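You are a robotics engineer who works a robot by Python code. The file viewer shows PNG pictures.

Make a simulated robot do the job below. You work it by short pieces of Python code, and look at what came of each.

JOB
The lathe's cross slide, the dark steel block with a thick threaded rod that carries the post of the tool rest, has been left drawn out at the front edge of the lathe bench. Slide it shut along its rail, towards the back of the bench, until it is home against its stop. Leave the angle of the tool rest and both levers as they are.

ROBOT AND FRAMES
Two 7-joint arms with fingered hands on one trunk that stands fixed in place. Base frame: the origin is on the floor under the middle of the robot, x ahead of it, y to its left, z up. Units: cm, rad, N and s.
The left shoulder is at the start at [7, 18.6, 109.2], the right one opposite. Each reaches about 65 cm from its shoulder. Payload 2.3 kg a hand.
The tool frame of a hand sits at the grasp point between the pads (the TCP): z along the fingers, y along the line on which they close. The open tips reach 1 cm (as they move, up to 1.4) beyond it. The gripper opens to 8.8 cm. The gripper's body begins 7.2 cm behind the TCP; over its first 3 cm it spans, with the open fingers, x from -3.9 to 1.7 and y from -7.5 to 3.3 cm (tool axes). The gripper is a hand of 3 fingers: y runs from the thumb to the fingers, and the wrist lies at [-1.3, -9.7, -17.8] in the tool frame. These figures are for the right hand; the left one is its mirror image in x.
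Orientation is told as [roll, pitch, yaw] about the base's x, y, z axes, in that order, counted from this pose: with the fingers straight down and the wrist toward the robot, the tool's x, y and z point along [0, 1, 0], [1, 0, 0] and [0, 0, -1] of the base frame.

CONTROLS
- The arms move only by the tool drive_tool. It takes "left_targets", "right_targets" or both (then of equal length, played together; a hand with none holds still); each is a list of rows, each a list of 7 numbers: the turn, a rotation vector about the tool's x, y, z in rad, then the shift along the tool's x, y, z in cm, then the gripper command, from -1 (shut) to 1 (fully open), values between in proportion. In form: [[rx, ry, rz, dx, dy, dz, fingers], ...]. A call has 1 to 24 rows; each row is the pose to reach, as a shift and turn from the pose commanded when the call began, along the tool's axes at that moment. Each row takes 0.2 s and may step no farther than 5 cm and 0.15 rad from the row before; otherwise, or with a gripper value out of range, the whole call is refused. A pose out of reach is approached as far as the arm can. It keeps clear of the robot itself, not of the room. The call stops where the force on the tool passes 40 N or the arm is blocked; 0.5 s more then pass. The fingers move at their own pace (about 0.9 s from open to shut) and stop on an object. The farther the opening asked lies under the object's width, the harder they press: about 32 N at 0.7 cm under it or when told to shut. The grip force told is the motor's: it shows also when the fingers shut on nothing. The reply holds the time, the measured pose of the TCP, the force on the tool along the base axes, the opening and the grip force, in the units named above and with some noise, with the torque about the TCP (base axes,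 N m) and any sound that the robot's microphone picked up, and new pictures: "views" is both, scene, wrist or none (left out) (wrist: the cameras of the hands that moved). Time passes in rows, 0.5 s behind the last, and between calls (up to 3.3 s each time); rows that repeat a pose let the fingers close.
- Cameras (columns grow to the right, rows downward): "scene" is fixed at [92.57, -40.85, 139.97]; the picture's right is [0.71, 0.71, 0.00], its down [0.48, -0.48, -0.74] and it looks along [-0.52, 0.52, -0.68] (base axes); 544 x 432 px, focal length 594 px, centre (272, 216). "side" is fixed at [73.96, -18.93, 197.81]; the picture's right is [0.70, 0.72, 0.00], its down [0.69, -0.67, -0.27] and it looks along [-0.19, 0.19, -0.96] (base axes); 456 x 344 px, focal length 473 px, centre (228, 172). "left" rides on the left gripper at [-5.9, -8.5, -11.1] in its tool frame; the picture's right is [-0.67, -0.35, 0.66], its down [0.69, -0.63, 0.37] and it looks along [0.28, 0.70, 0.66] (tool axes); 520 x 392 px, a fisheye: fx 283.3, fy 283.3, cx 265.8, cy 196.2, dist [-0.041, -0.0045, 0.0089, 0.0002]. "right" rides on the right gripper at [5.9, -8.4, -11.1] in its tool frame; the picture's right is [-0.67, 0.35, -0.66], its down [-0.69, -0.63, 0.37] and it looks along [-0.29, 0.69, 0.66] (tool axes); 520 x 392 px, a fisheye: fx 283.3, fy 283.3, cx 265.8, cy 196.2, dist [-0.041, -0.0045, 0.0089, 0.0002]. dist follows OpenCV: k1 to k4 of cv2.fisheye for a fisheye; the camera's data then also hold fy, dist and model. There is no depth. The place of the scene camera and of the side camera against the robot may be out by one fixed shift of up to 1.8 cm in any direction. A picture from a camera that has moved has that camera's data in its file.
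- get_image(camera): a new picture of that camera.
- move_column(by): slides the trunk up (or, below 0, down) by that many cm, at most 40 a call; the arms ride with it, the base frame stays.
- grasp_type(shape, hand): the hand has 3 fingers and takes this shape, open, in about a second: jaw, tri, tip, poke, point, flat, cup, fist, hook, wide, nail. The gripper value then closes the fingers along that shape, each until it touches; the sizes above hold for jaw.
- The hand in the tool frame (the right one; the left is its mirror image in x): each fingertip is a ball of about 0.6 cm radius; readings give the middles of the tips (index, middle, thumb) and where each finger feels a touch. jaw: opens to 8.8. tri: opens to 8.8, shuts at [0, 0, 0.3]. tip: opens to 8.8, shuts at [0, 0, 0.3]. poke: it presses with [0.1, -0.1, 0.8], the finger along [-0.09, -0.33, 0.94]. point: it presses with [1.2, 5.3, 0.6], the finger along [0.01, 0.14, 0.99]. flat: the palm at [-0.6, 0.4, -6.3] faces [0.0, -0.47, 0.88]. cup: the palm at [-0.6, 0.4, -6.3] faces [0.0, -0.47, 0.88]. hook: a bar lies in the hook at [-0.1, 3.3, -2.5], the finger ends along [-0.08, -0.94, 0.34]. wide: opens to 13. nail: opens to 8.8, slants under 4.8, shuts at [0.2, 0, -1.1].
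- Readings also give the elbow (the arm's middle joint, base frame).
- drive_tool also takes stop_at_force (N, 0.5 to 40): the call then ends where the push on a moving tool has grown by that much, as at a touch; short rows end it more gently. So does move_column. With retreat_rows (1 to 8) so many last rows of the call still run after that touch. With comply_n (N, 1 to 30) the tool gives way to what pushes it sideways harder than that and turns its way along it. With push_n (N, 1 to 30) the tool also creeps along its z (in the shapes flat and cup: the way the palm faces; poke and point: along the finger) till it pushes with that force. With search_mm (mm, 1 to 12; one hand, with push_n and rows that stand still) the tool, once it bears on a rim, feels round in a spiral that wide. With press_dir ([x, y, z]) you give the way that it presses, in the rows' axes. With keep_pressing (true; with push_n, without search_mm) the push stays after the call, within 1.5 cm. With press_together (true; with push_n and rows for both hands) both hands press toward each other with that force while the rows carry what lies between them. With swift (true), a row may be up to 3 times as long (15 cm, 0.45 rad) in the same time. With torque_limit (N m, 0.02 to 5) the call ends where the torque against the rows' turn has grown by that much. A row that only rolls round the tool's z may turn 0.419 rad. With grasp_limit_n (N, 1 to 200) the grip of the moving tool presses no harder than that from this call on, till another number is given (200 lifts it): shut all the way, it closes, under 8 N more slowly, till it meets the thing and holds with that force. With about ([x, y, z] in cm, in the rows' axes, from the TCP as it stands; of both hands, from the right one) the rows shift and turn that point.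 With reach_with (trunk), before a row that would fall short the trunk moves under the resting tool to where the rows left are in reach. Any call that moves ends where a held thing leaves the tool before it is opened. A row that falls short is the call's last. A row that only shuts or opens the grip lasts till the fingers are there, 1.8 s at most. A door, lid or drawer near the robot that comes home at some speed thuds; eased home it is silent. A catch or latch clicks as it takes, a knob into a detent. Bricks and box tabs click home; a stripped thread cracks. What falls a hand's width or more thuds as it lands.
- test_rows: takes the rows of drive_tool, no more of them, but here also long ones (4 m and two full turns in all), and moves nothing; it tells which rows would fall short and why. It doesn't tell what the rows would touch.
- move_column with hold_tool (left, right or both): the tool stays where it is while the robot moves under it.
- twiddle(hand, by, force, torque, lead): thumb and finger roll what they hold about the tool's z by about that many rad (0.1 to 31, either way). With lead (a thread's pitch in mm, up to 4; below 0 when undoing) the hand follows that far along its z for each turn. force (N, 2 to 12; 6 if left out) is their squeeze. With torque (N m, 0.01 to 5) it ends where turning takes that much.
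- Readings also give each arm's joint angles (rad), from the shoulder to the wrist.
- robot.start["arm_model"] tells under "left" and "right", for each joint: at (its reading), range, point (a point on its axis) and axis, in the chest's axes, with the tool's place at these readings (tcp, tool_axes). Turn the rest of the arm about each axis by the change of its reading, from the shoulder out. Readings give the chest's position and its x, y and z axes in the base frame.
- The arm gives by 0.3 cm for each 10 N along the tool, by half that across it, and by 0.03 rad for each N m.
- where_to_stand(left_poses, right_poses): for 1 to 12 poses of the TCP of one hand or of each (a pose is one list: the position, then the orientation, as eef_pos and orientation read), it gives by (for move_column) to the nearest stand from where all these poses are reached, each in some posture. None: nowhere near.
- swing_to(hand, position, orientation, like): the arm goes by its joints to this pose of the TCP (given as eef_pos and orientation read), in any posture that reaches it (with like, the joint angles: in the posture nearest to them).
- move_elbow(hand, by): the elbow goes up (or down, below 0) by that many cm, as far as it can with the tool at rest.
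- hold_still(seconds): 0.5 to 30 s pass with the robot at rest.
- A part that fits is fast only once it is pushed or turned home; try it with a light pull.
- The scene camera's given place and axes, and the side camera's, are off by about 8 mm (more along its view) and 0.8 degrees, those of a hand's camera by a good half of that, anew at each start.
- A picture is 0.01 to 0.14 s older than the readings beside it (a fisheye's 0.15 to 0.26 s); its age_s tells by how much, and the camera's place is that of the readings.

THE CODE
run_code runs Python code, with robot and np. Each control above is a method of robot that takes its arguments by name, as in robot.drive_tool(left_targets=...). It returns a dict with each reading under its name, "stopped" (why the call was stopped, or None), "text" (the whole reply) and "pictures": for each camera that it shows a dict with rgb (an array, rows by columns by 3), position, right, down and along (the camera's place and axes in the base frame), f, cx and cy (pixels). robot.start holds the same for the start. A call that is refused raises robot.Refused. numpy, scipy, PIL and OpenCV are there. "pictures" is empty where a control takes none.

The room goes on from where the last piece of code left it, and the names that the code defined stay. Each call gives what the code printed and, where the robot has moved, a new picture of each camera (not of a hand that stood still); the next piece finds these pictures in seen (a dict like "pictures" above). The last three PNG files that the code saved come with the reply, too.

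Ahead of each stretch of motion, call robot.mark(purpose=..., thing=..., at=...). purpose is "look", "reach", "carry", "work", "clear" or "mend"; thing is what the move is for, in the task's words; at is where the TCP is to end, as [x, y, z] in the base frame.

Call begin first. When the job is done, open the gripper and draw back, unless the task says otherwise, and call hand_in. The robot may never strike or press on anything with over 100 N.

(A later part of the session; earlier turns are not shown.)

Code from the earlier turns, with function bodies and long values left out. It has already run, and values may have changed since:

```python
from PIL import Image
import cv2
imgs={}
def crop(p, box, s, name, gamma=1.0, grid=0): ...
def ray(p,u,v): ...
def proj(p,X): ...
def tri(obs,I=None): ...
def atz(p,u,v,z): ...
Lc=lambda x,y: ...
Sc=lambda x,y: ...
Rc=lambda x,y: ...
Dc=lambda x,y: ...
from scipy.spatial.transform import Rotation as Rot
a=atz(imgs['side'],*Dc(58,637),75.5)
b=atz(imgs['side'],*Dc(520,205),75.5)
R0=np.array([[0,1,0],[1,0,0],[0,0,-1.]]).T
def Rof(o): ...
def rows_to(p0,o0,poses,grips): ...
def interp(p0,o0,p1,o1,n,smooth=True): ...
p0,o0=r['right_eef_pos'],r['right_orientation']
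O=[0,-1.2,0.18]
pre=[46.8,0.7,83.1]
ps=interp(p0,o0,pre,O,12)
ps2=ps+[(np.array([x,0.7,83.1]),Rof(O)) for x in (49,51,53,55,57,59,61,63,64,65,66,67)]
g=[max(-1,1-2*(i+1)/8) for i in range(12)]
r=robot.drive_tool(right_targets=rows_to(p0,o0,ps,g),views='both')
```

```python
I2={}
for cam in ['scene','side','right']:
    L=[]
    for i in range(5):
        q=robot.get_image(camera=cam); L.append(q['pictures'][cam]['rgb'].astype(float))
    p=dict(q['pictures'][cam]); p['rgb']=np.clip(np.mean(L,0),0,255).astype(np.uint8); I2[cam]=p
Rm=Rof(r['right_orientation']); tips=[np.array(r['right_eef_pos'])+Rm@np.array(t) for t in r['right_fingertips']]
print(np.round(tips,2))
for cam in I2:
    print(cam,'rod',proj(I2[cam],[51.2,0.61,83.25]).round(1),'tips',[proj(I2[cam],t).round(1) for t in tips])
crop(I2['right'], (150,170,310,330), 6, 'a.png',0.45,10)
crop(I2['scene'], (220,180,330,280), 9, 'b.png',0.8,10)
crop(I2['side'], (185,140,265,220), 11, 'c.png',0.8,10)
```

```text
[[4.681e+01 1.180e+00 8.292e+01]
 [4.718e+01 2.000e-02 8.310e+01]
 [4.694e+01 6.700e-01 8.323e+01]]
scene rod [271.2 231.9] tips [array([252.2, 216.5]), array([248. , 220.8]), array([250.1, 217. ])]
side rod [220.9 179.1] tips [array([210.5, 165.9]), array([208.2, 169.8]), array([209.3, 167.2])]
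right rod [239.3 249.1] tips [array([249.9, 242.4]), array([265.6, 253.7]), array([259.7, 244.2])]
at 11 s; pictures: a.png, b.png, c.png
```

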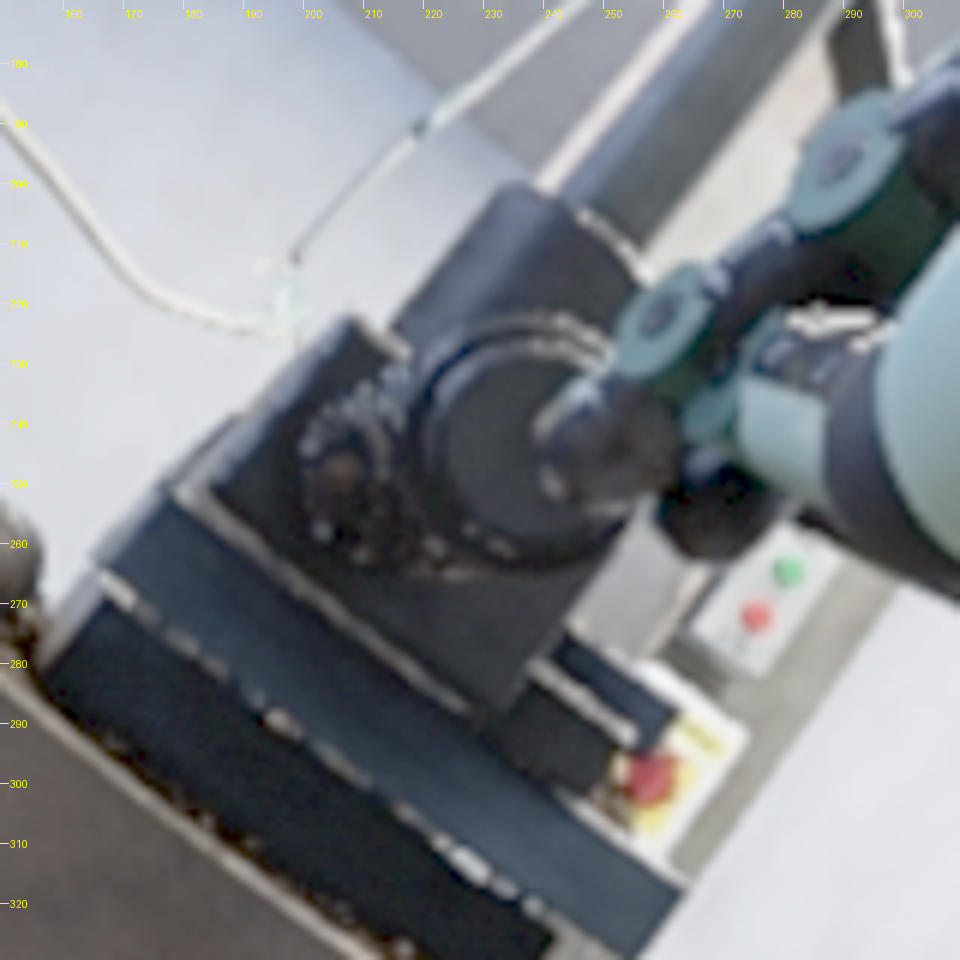

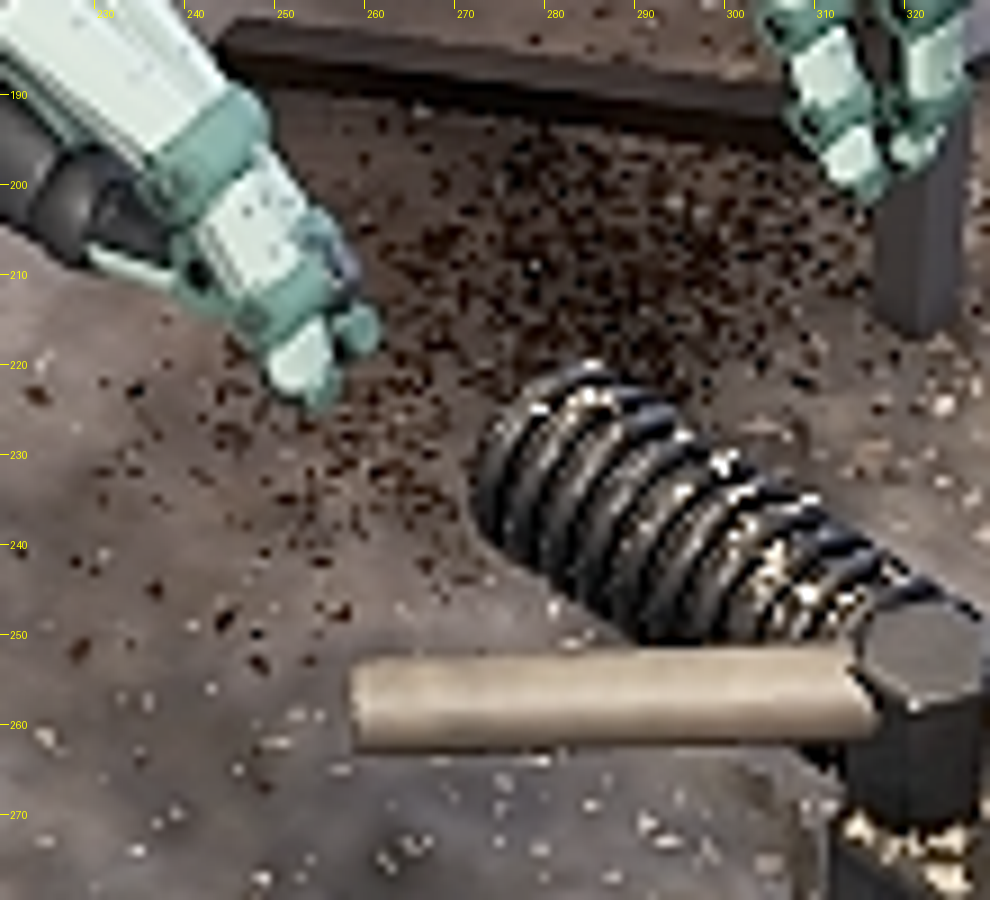

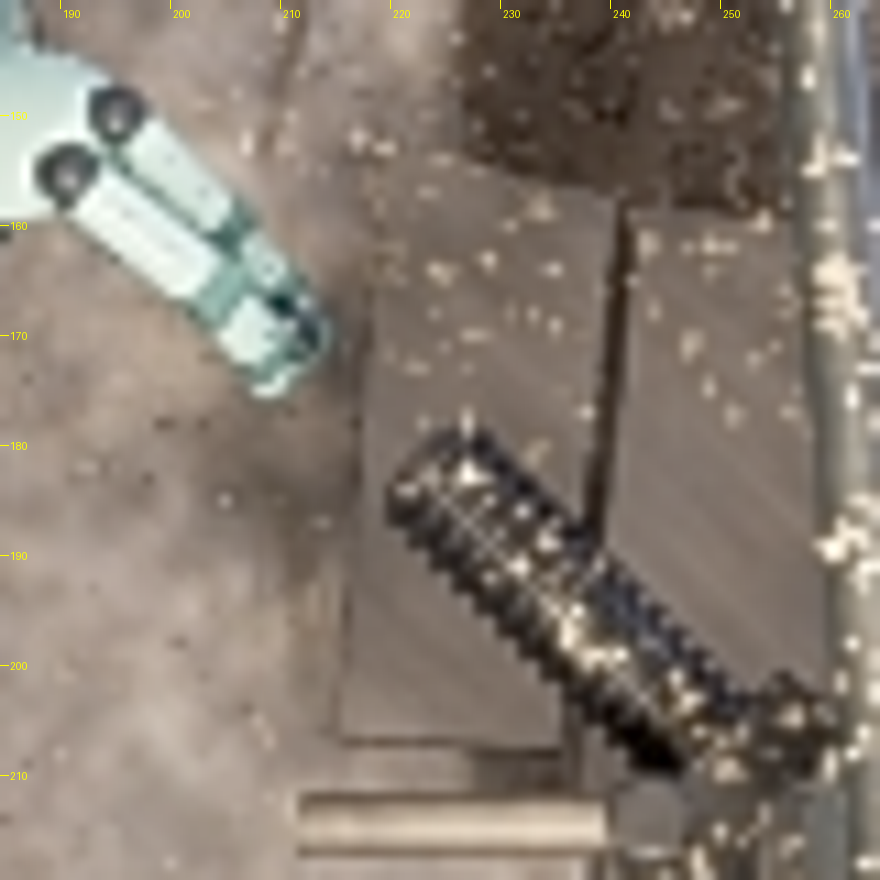

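```python
J=dict(a=imgs['left'],b=imgs['right'],c=I2['right'])
uv=(150+528/6-.5,170+445/6-.5)
print(tri(dict(a=Lc(893,415),b=Rc(152,630),c=uv),J), tri(dict(b=Rc(152,630),c=uv),J))
for x in (50.7,51.2,51.7):
    o,d=ray(I2['right'],*uv); print(o+d*(x-o[0])/d[0])
```

```text
(array([51.13,  0.73, 83.39]), [0.29, 0.25, 0.23]) (array([51.4 ,  0.78, 83.45]), [0.14, 0.14])
[50.7         1.02094195 83.35032921]
[51.2         0.93786386 83.46756447]
[51.7         0.85478576 83.58479972]
at 11 s; pictures: none, as the robot has not moved
```

```python
robot.mark(purpose="work", thing="cross slide", at=[54.5,1.0,83.45])
ps=[(np.array(p),Rof(O)) for p in [(47.6,0.82,83.25),(48.6,0.95,83.4),(49.5,1.0,83.45)]+[(x,1.0,83.45) for x in np.arange(50,54.6,0.5)]]
r=robot.drive_tool(right_targets=rows_to(pre,O,ps,[-1]*len(ps)),stop_at_force=22,views='both')
print(r['text'])
crop(r['pictures']['scene'], (220,160,460,380), 4, 'b.png',0.8,20)
crop(r['pictures']['right'], (150,170,310,330), 6, 'a.png',0.45,10)
```

```text
time: 14.3
left_eef_pos: [37.27, 19.08, 72.7]
left_orientation: [-0.003, -0.001, 0.001]
left_contact_force: [0.2, 0.3, -0.5]
left_torque: [0.03, -0.02, 0.0]
left_gripper_width: 8.76
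left_gripper_force: 0.0
left_shape: jaw
left_fingertips: [[-0.48, 4.89, 0.26], [0.88, 5.06, 0.31], [-0.02, -4.97, 0.05]]
left_joint angles: [2.911, 0.056, -0.054, 2.342, -0.072, 0.079, -0.007]
left_elbow: [14.38, 20.21, 106.93]
right_eef_pos: [53.83, 0.99, 83.61]
right_orientation: [-0.001, -1.202, 0.184]
right_contact_force: [-14.9, 0.1, -0.3]
right_torque: [0.01, 0.03, 0.01]
right_gripper_width: 0.02
right_gripper_force: 32.4
right_shape: jaw
right_fingertips: [[0.45, -0.61, -0.06], [-0.81, -0.8, -0.2], [-0.18, 1.38, -0.5]]
right_touch: [[0.04, -0.4, 0.55], -, -]
right_joint angles: [2.225, -0.124, 0.545, 1.78, 0.14, 1.431, -0.431]
right_elbow: [25.98, -14.45, 97.52]
right joints allow a turn about the tool's z of: [5.585, -1.745]
trunk travel left (down, up): [-41.0, 43.0]
chest position: [-0.07, 0.05, 85.33]
chest axes: [[1.0, 0.0002, 0.0013], [-0.0002, 1.0, -0.0015], [-0.0013, 0.0015, 1.0]]
at 14 s; pictures: scene, right, side, b.png, a.png
```

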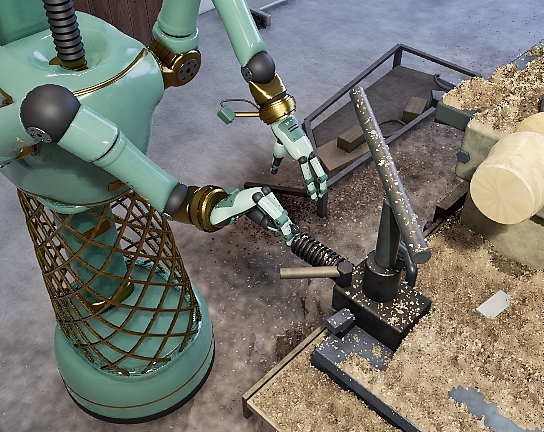

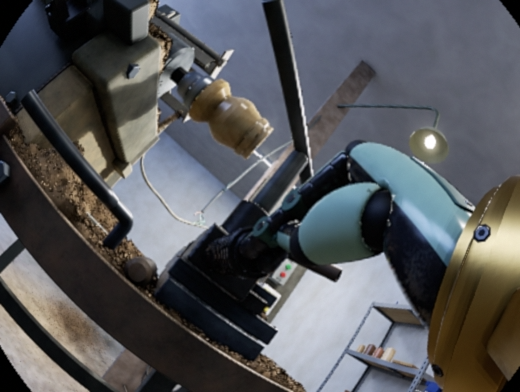

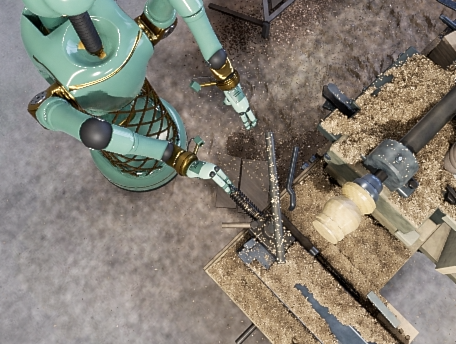

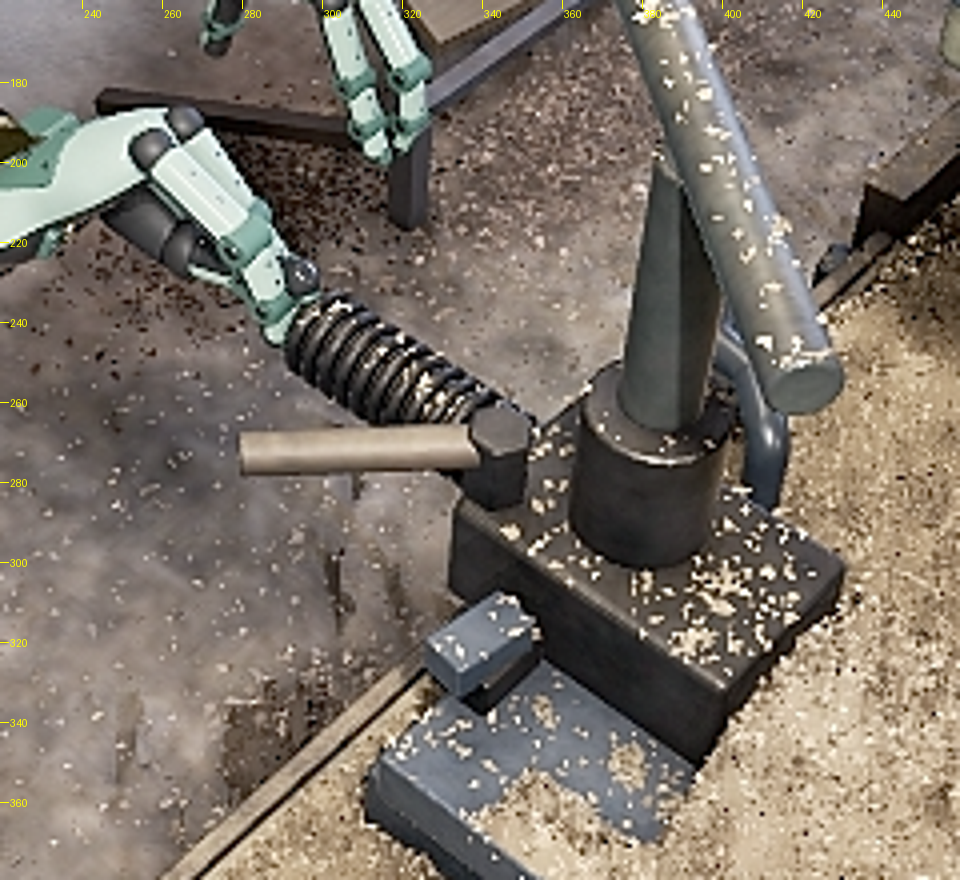

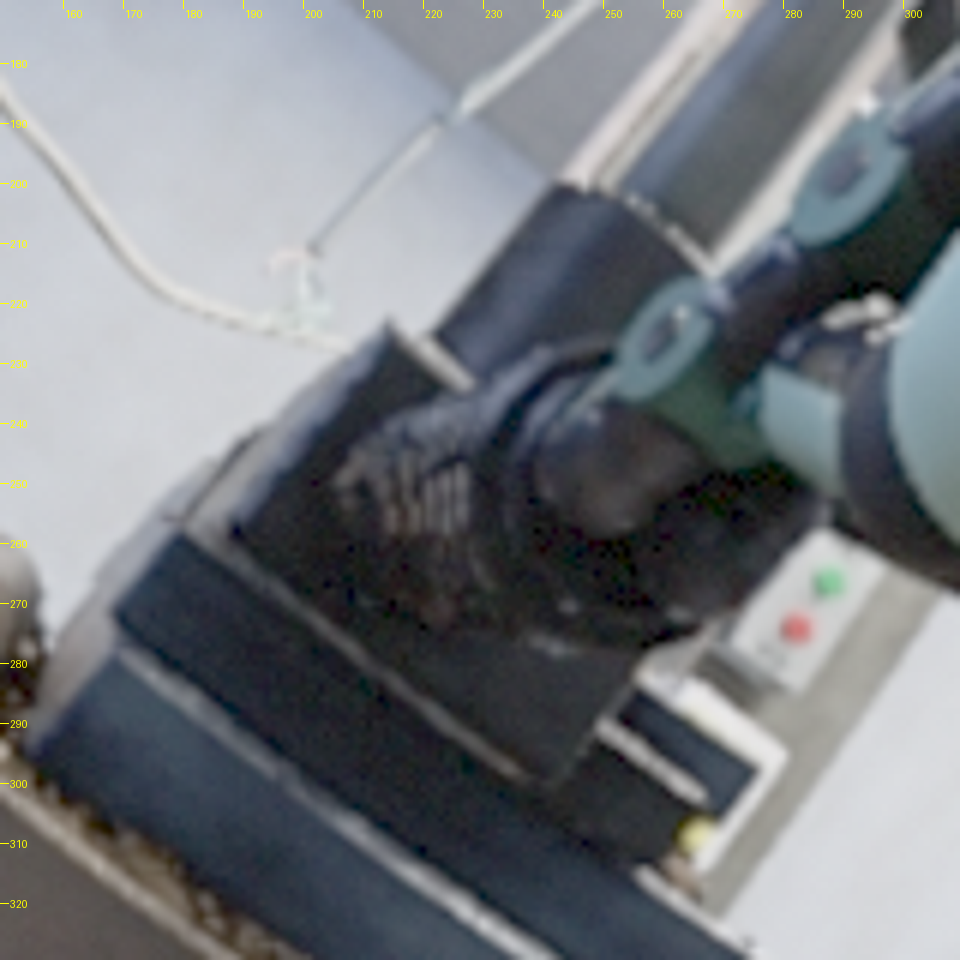

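```python
robot.mark(purpose="work", thing="cross slide", at=[63,1.0,83.5])
cur=(54.5,1.0,83.45)
ps=[(np.array((x,1.0,83.45)),Rof(O)) for x in np.arange(55,66.6,0.5)]
r=robot.drive_tool(right_targets=rows_to(cur,O,ps,[-1]*len(ps)),stop_at_force=11,views='both')
print(r['text'])
crop(r['pictures']['scene'], (260,180,544,432), 4, 'b.png',0.8,20)
crop(r['pictures']['right'], (130,170,330,370), 5, 'a.png',0.45,10)
```

```text
time: 16.4
left_eef_pos: [37.28, 19.07, 72.68]
left_orientation: [-0.003, -0.001, 0.001]
left_contact_force: [-0.6, 0.1, 0.1]
left_torque: [-0.03, -0.04, -0.01]
left_gripper_width: 8.76
left_gripper_force: 0.0
left_shape: jaw
left_fingertips: [[-0.48, 4.89, 0.26], [0.88, 5.06, 0.31], [-0.02, -4.97, 0.05]]
left_joint angles: [2.911, 0.056, -0.054, 2.342, -0.072, 0.079, -0.007]
left_elbow: [14.82, 20.0, 106.85]
right_eef_pos: [56.49, 1.04, 83.64]
right_orientation: [-0.006, -1.203, 0.185]
right_contact_force: [-11.9, 0.7, 2.1]
right_torque: [-0.06, -0.07, -0.08]
right_gripper_width: 0.02
right_gripper_force: 31.9
right_shape: jaw
right_fingertips: [[0.39, -0.88, -0.13], [-0.79, -0.8, -0.3], [-0.24, 1.51, -0.6]]
right_touch: [[0.04, -0.47, 0.03], -, -]
right_joint angles: [2.164, -0.136, 0.515, 1.611, 0.117, 1.321, -0.429]
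right_elbow: [26.64, -14.23, 96.05]
right joints allow a turn about the tool's z of: [5.585, -1.745]
trunk travel left (down, up): [-41.0, 43.0]
chest position: [-0.06, 0.05, 85.32]
chest axes: [[1.0, 0.0, 0.0014], [0.0, 1.0, -0.0014], [-0.0014, 0.0014, 1.0]]
stopped in row 8 (right hand): the force on the tool changed by as much as was asked; the commanded pose now lies on the row's line, as far along as the tool got
at 17 s; pictures: scene, right, side, b.png, a.png
```

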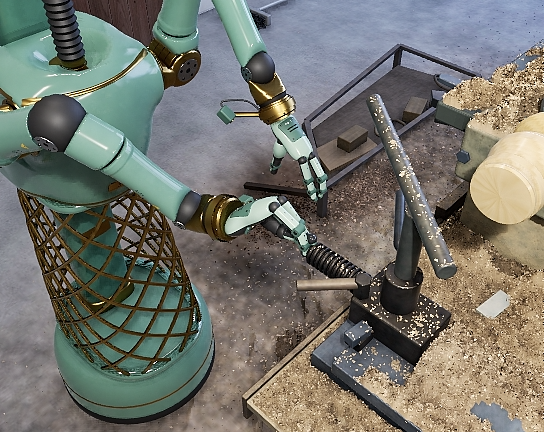

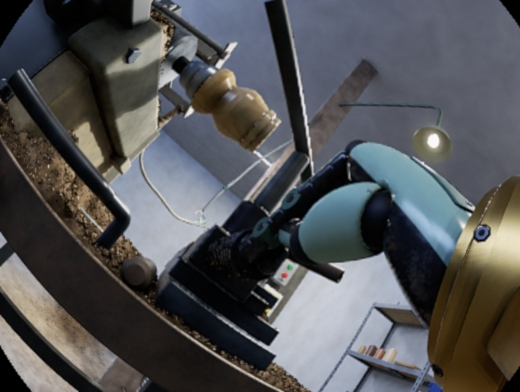

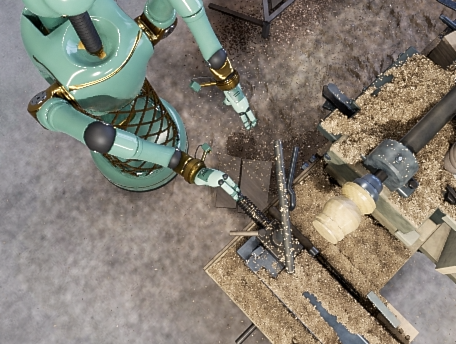

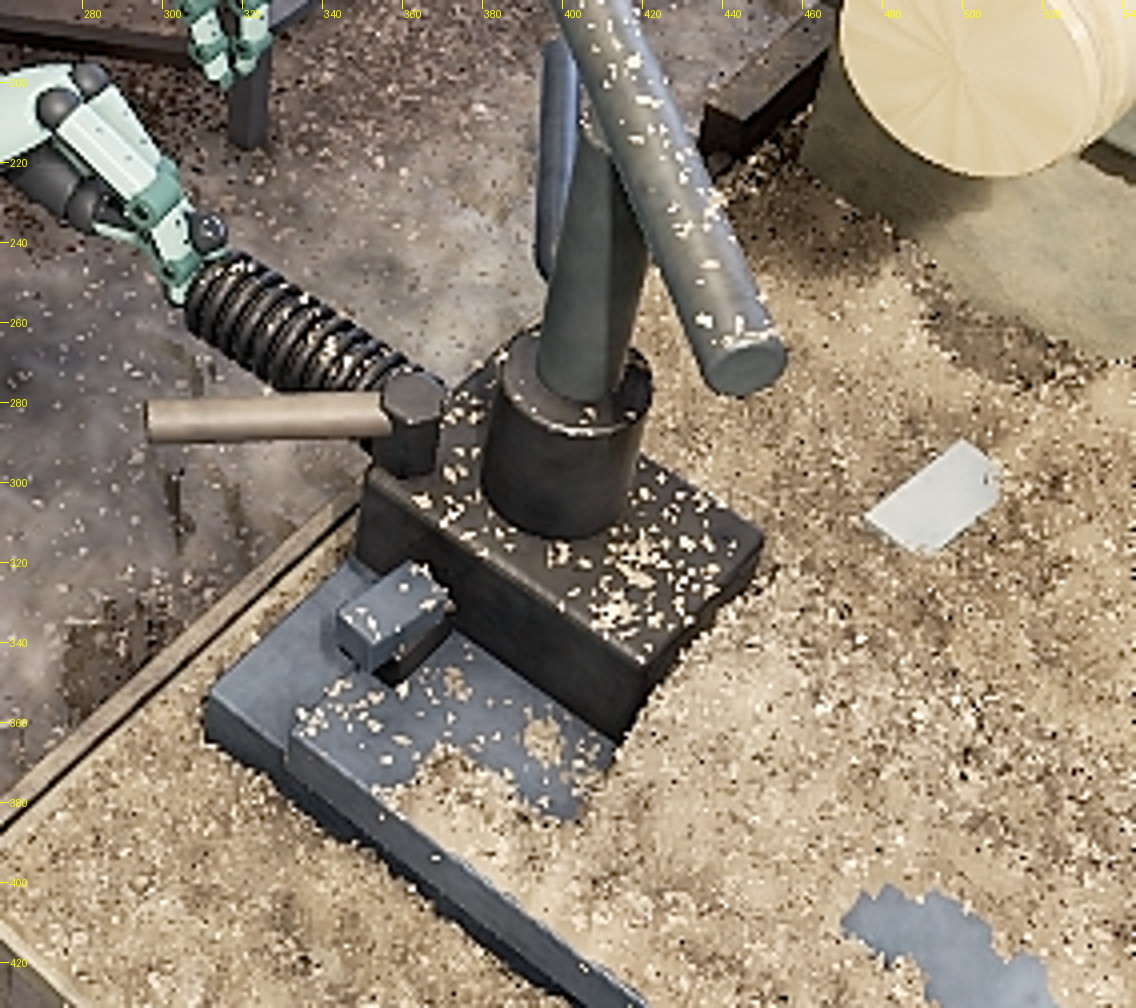

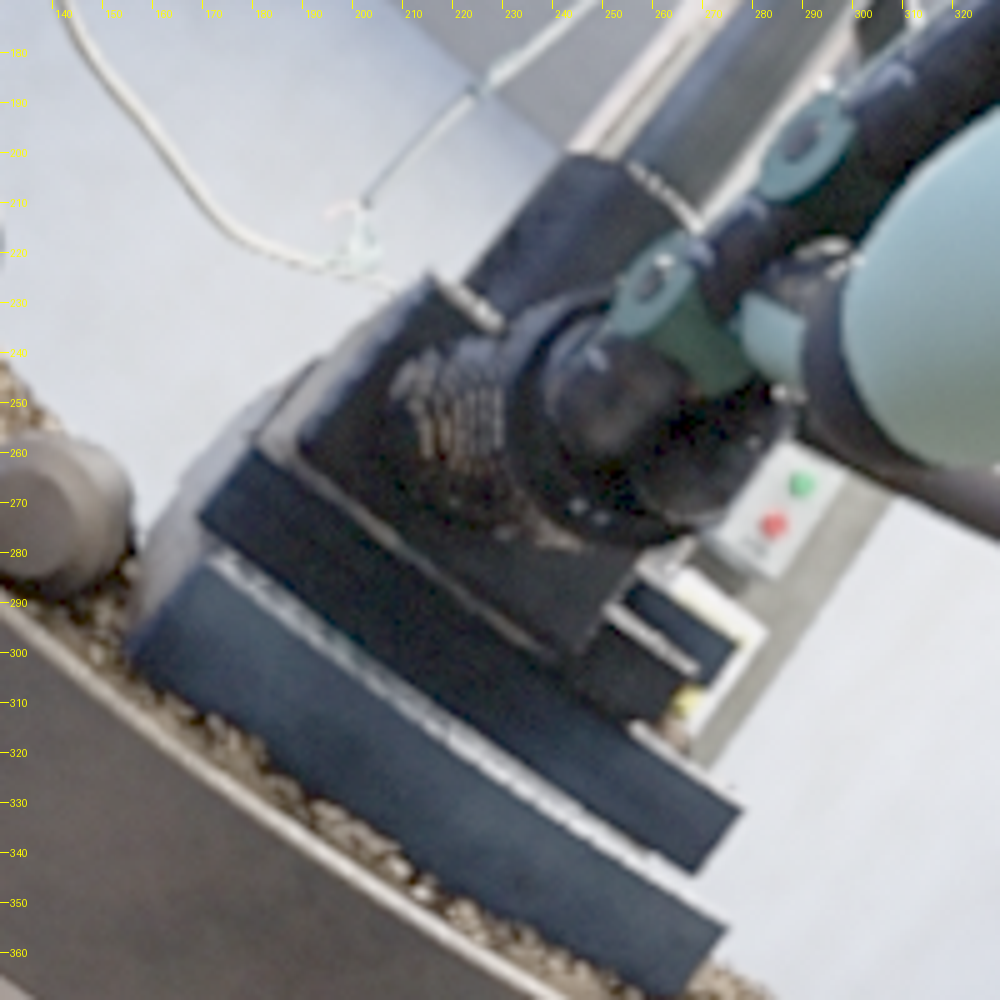

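```python
def avg(cam,n=5):
    L=[]
    for i in range(n):
        q=robot.get_image(camera=cam); L.append(q['pictures'][cam]['rgb'].astype(float))
    p=dict(q['pictures'][cam]); p['rgb']=np.clip(np.mean(L,0),0,255).astype(np.uint8); return p
def travel(p, p0=imgs['scene']):
    # warp the block's top face to the plane z=85 and correlate along x
    def ortho(pp,x0,x1,y0,y1,z,s=0.04):
        xs=np.arange(x0,x1,s); ys=np.arange(y0,y1,s); X,Y=np.meshgrid(xs,ys)
        D=np.stack([X,Y,np.full_like(X,z)],-1)-pp['position']
        u=pp['cx']+pp['f']*(D@pp['right'])/(D@pp['along']); v=pp['cy']+pp['f']*(D@pp['down'])/(D@pp['along'])
        return cv2.remap(cv2.cvtColor(pp['rgb'],cv2.COLOR_RGB2GRAY),u.astype(np.float32),v.astype(np.float32),cv2.INTER_CUBIC)
    T=ortho(p0,67,70.4,-1.8,2.8,84.8); S=ortho(p,65,85,-2.8,3.8,84.8)
    m=cv2.matchTemplate(S,T,cv2.TM_CCOEFF_NORMED); _,mx,_,loc=cv2.minMaxLoc(m)
    return round(loc[0]*0.04-2,2),round(loc[1]*0.04-1,2),round(mx,2)
S1=avg('scene'); D1=avg('side')
print(travel(S1))
crop(D1,(190,110,456,344),4,'a.png',0.7,20)
```

```text
(6.24, 0.08, 0.86)
at 17 s; pictures: a.png
```

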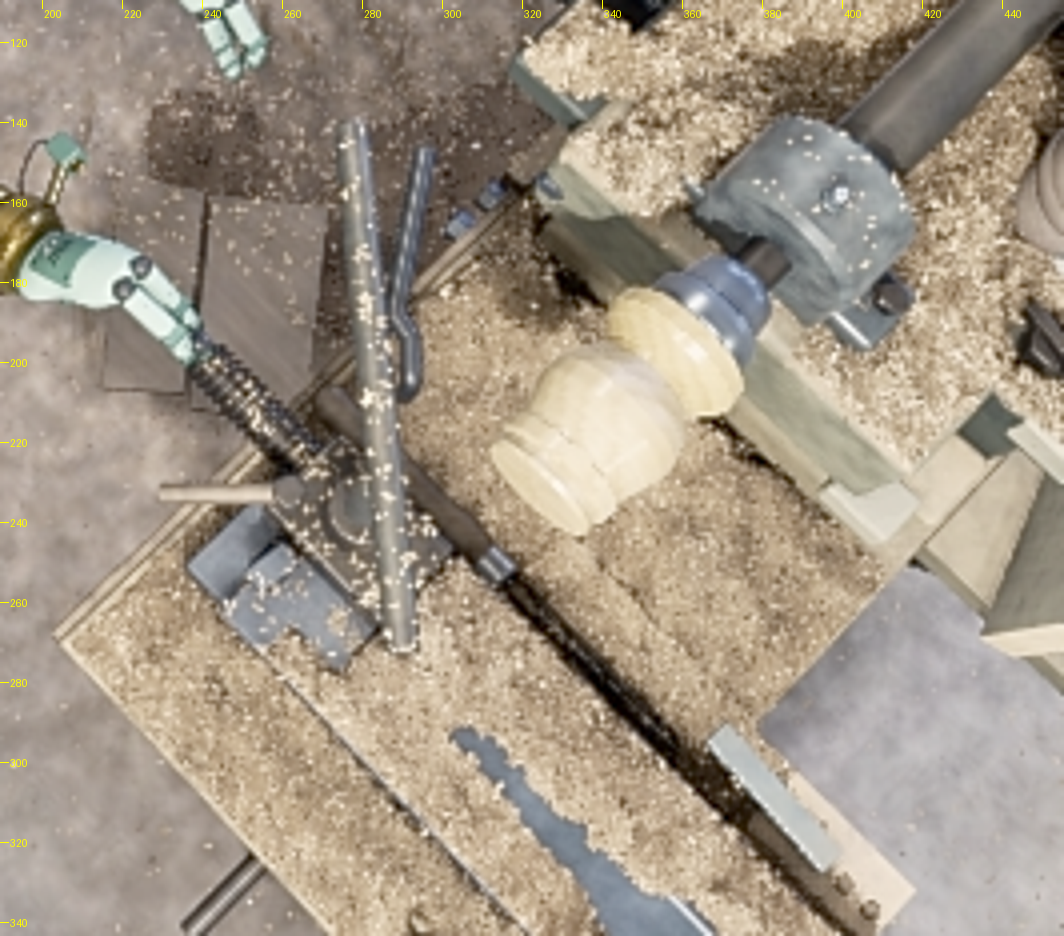

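```python
robot.mark(purpose="work", thing="cross slide", at=[57.3,1.0,83.6])
cur=(56.9,1.0,83.45)
ps=[(np.array((cur[0]+0.15*(i+1),1.0,83.45)),Rof(O)) for i in range(16)]
r=robot.drive_tool(right_targets=rows_to(cur,O,ps,[-1]*len(ps)),stop_at_force=21,views='both')
print(r['text'])
S2=avg('scene'); print(travel(S2))
crop(S2, (260,180,544,432), 4, 'b.png',0.8,20)
```

```text
time: 19.3
left_eef_pos: [37.27, 19.04, 72.73]
left_orientation: [-0.002, -0.002, -0.001]
left_contact_force: [-0.9, 0.4, -0.1]
left_torque: [0.02, 0.0, 0.0]
left_gripper_width: 8.76
left_gripper_force: 0.0
left_shape: jaw
left_fingertips: [[-0.48, 4.89, 0.26], [0.88, 5.06, 0.31], [-0.02, -4.97, 0.05]]
left_joint angles: [2.902, 0.058, -0.054, 2.335, -0.072, 0.077, -0.007]
left_elbow: [14.73, 19.97, 106.99]
right_eef_pos: [56.85, 0.97, 83.89]
right_orientation: [-0.001, -1.202, 0.181]
right_contact_force: [-13.3, 0.4, 6.1]
right_torque: [-0.05, 0.05, -0.07]
right_gripper_width: 0.02
right_gripper_force: 31.9
right_shape: jaw
right_fingertips: [[0.38, -1.11, -0.27], [-0.77, -1.03, -0.53], [-0.31, 1.56, -0.61]]
right_touch: [[-0.02, -0.9, 0.02], [-1.1, -0.09, -0.17], -]
right_joint angles: [2.162, -0.136, 0.511, 1.585, 0.117, 1.295, -0.429]
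right_elbow: [26.91, -14.36, 96.25]
right joints allow a turn about the tool's z of: [5.585, -1.745]
trunk travel left (down, up): [-41.0, 43.0]
chest position: [-0.33, 0.04, 85.3]
chest axes: [[1.0, 0.0, 0.0038], [0.0, 1.0, -0.0007], [-0.0038, 0.0007, 1.0]]
stopped in row 11 (right hand): the force on the tool changed by as much as was asked; the commanded pose now lies on the row's line, as far along as the tool got
(6.24, 0.08, 0.86)
at 21 s; pictures: scene, side, b.png
```

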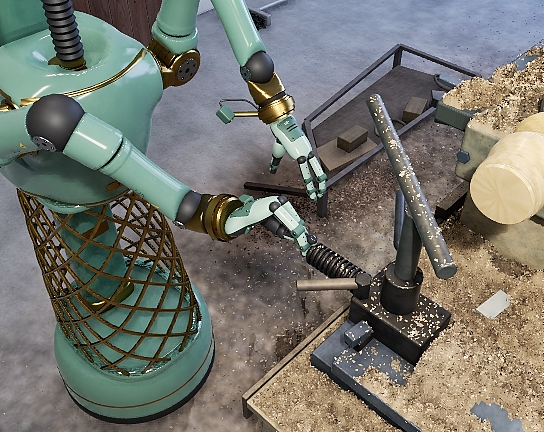

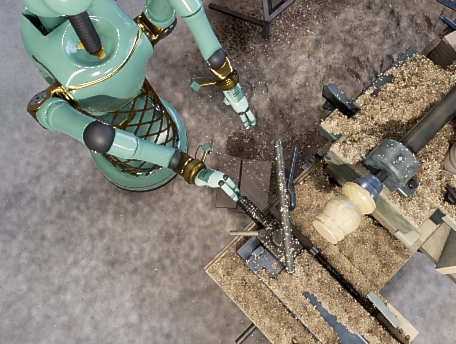

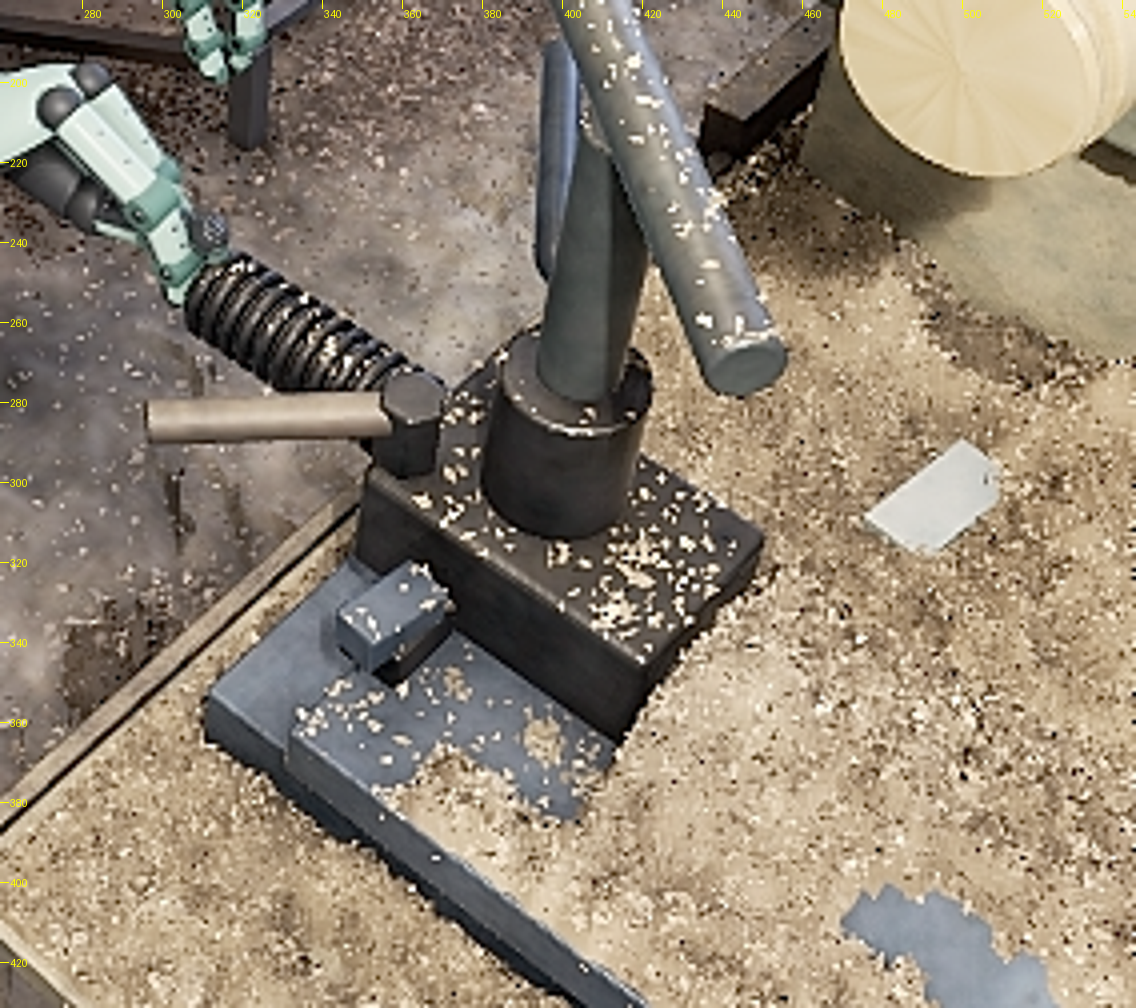

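```python
robot.mark(purpose="clear", thing="cross slide", at=[44.5,0.0,84.0])
cur=(57.2,1.0,83.6)
xs=[56.4,55.0,53.0,50.8,48.6,46.7,45.3,44.5]
ps=[(np.array((x,1.0-1.0*max(0,(55-x))/10.5,83.6+0.4*max(0,(55-x))/10.5)),Rof(O)) for x in xs]
g=[-1,-1,-0.8,-0.3,0.2,0.7,1,1]
r=robot.drive_tool(right_targets=rows_to(cur,O,ps,g),views='both')
print(r['text'])
S3=avg('scene'); D3=avg('side'); print(travel(S3))
print('rest ends now', tri(dict(scene=(260+745/4-.5,180+365/4-.5),side=Dc(402,650)),dict(scene=S3,side=D3)), 'before', tri(dict(scene=Sc(840,290),side=Dc(318,560))))
A=np.hstack([imgs['side']['rgb'][110:300,190:380],D3['rgb'][110:300,190:380]])
Image.fromarray(A).resize((A.shape[1]*3,A.shape[0]*3),Image.BICUBIC).save('a.png')
A=np.hstack([imgs['scene']['rgb'][60:420,240:500],S3['rgb'][60:420,240:500]])
Image.fromarray(A).resize((A.shape[1]*2,A.shape[0]*2),Image.BICUBIC).save('b.png')
```

```text
time: 22.9
left_eef_pos: [37.45, 19.04, 72.56]
left_orientation: [-0.002, 0.001, 0.001]
left_contact_force: [-0.2, -0.2, 0.4]
left_torque: [0.01, 0.01, 0.0]
left_gripper_width: 8.76
left_gripper_force: 0.0
left_shape: jaw
left_fingertips: [[-0.48, 4.89, 0.26], [0.88, 5.06, 0.31], [-0.02, -4.97, 0.05]]
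left_joint angles: [2.92, 0.058, -0.056, 2.353, -0.072, 0.08, -0.007]
left_elbow: [14.19, 19.87, 107.05]
right_eef_pos: [44.89, 0.02, 83.8]
right_orientation: [0.001, -1.2, 0.181]
right_contact_force: [0.5, 0.5, 0.9]
right_torque: [0.01, 0.01, 0.0]
right_gripper_width: 8.2
right_gripper_force: 0.0
right_shape: jaw
right_fingertips: [[0.52, 4.48, 0.41], [-0.89, 4.87, 0.37], [-0.05, -4.91, 0.25]]
right_joint angles: [2.382, -0.126, 0.668, 2.26, 0.267, 1.792, -0.417]
right_elbow: [23.88, -14.23, 100.04]
right joints allow a turn about the tool's z of: [5.585, -1.571]
trunk travel left (down, up): [-41.0, 43.0]
chest position: [0.44, 0.17, 85.25]
chest axes: [[1.0, 0.0, -0.0039], [0.0, 1.0, -0.001], [0.0039, 0.001, 1.0]]
(6.24, 0.08, 0.86)
rest ends now (array([ 78.52,  -5.75, 101.65]), [0.29, 0.29]) before (array([ 72.44,  -5.52, 101.25]), [0.27, 0.27])
at 23 s; pictures: scene, right, left, side, a.png, b.png
```

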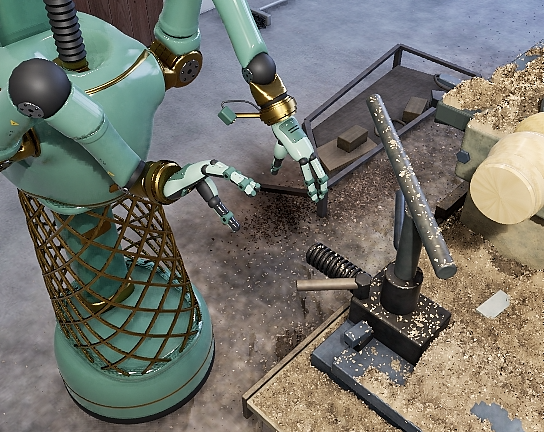

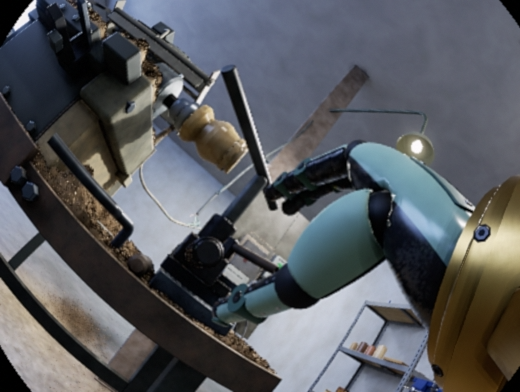

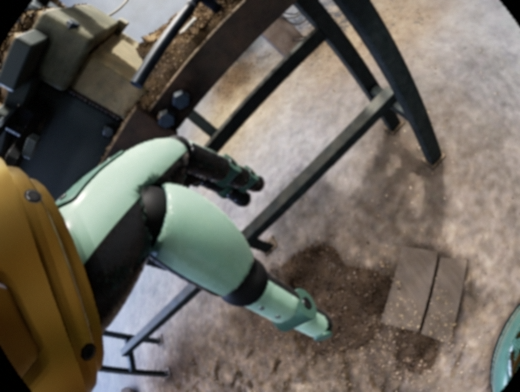

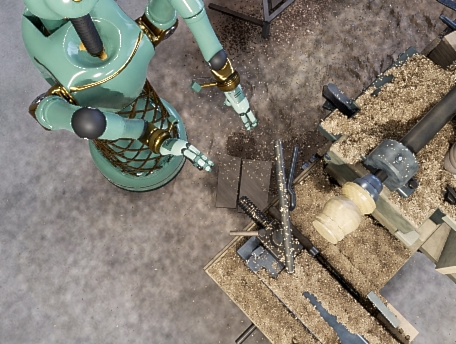

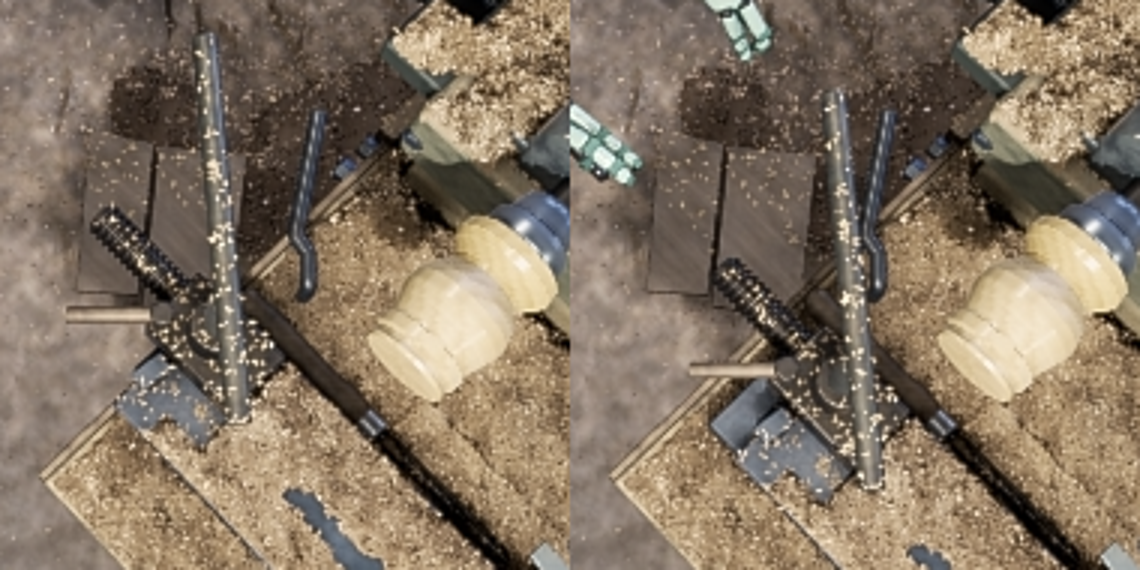

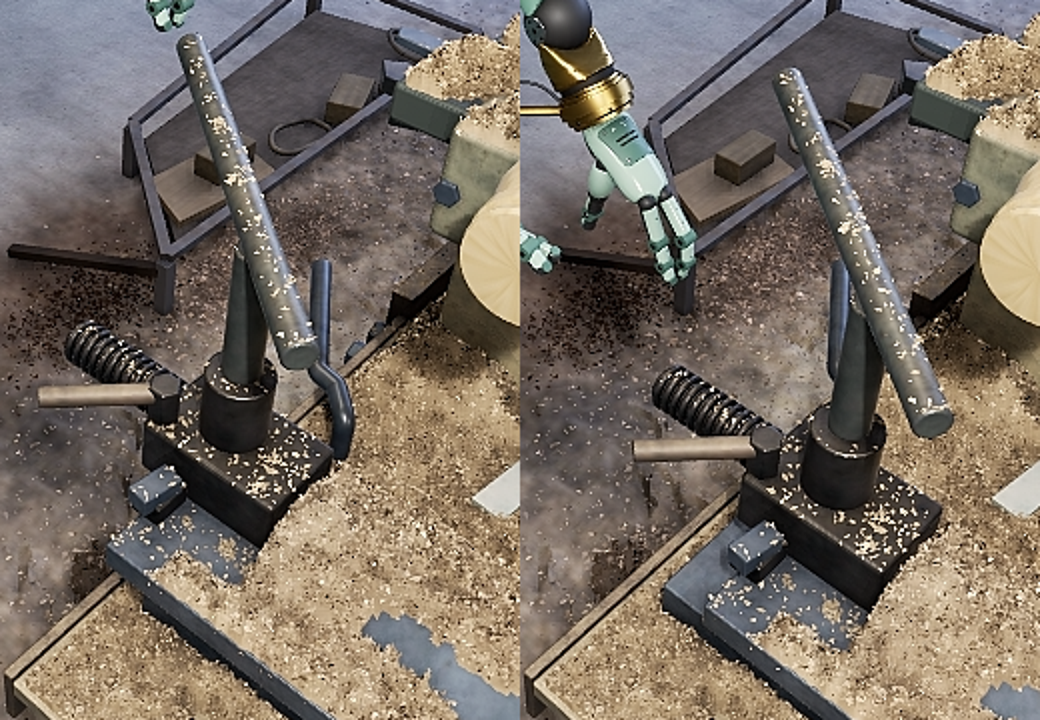

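Request:
hand_in()

```text
Handed in.
```

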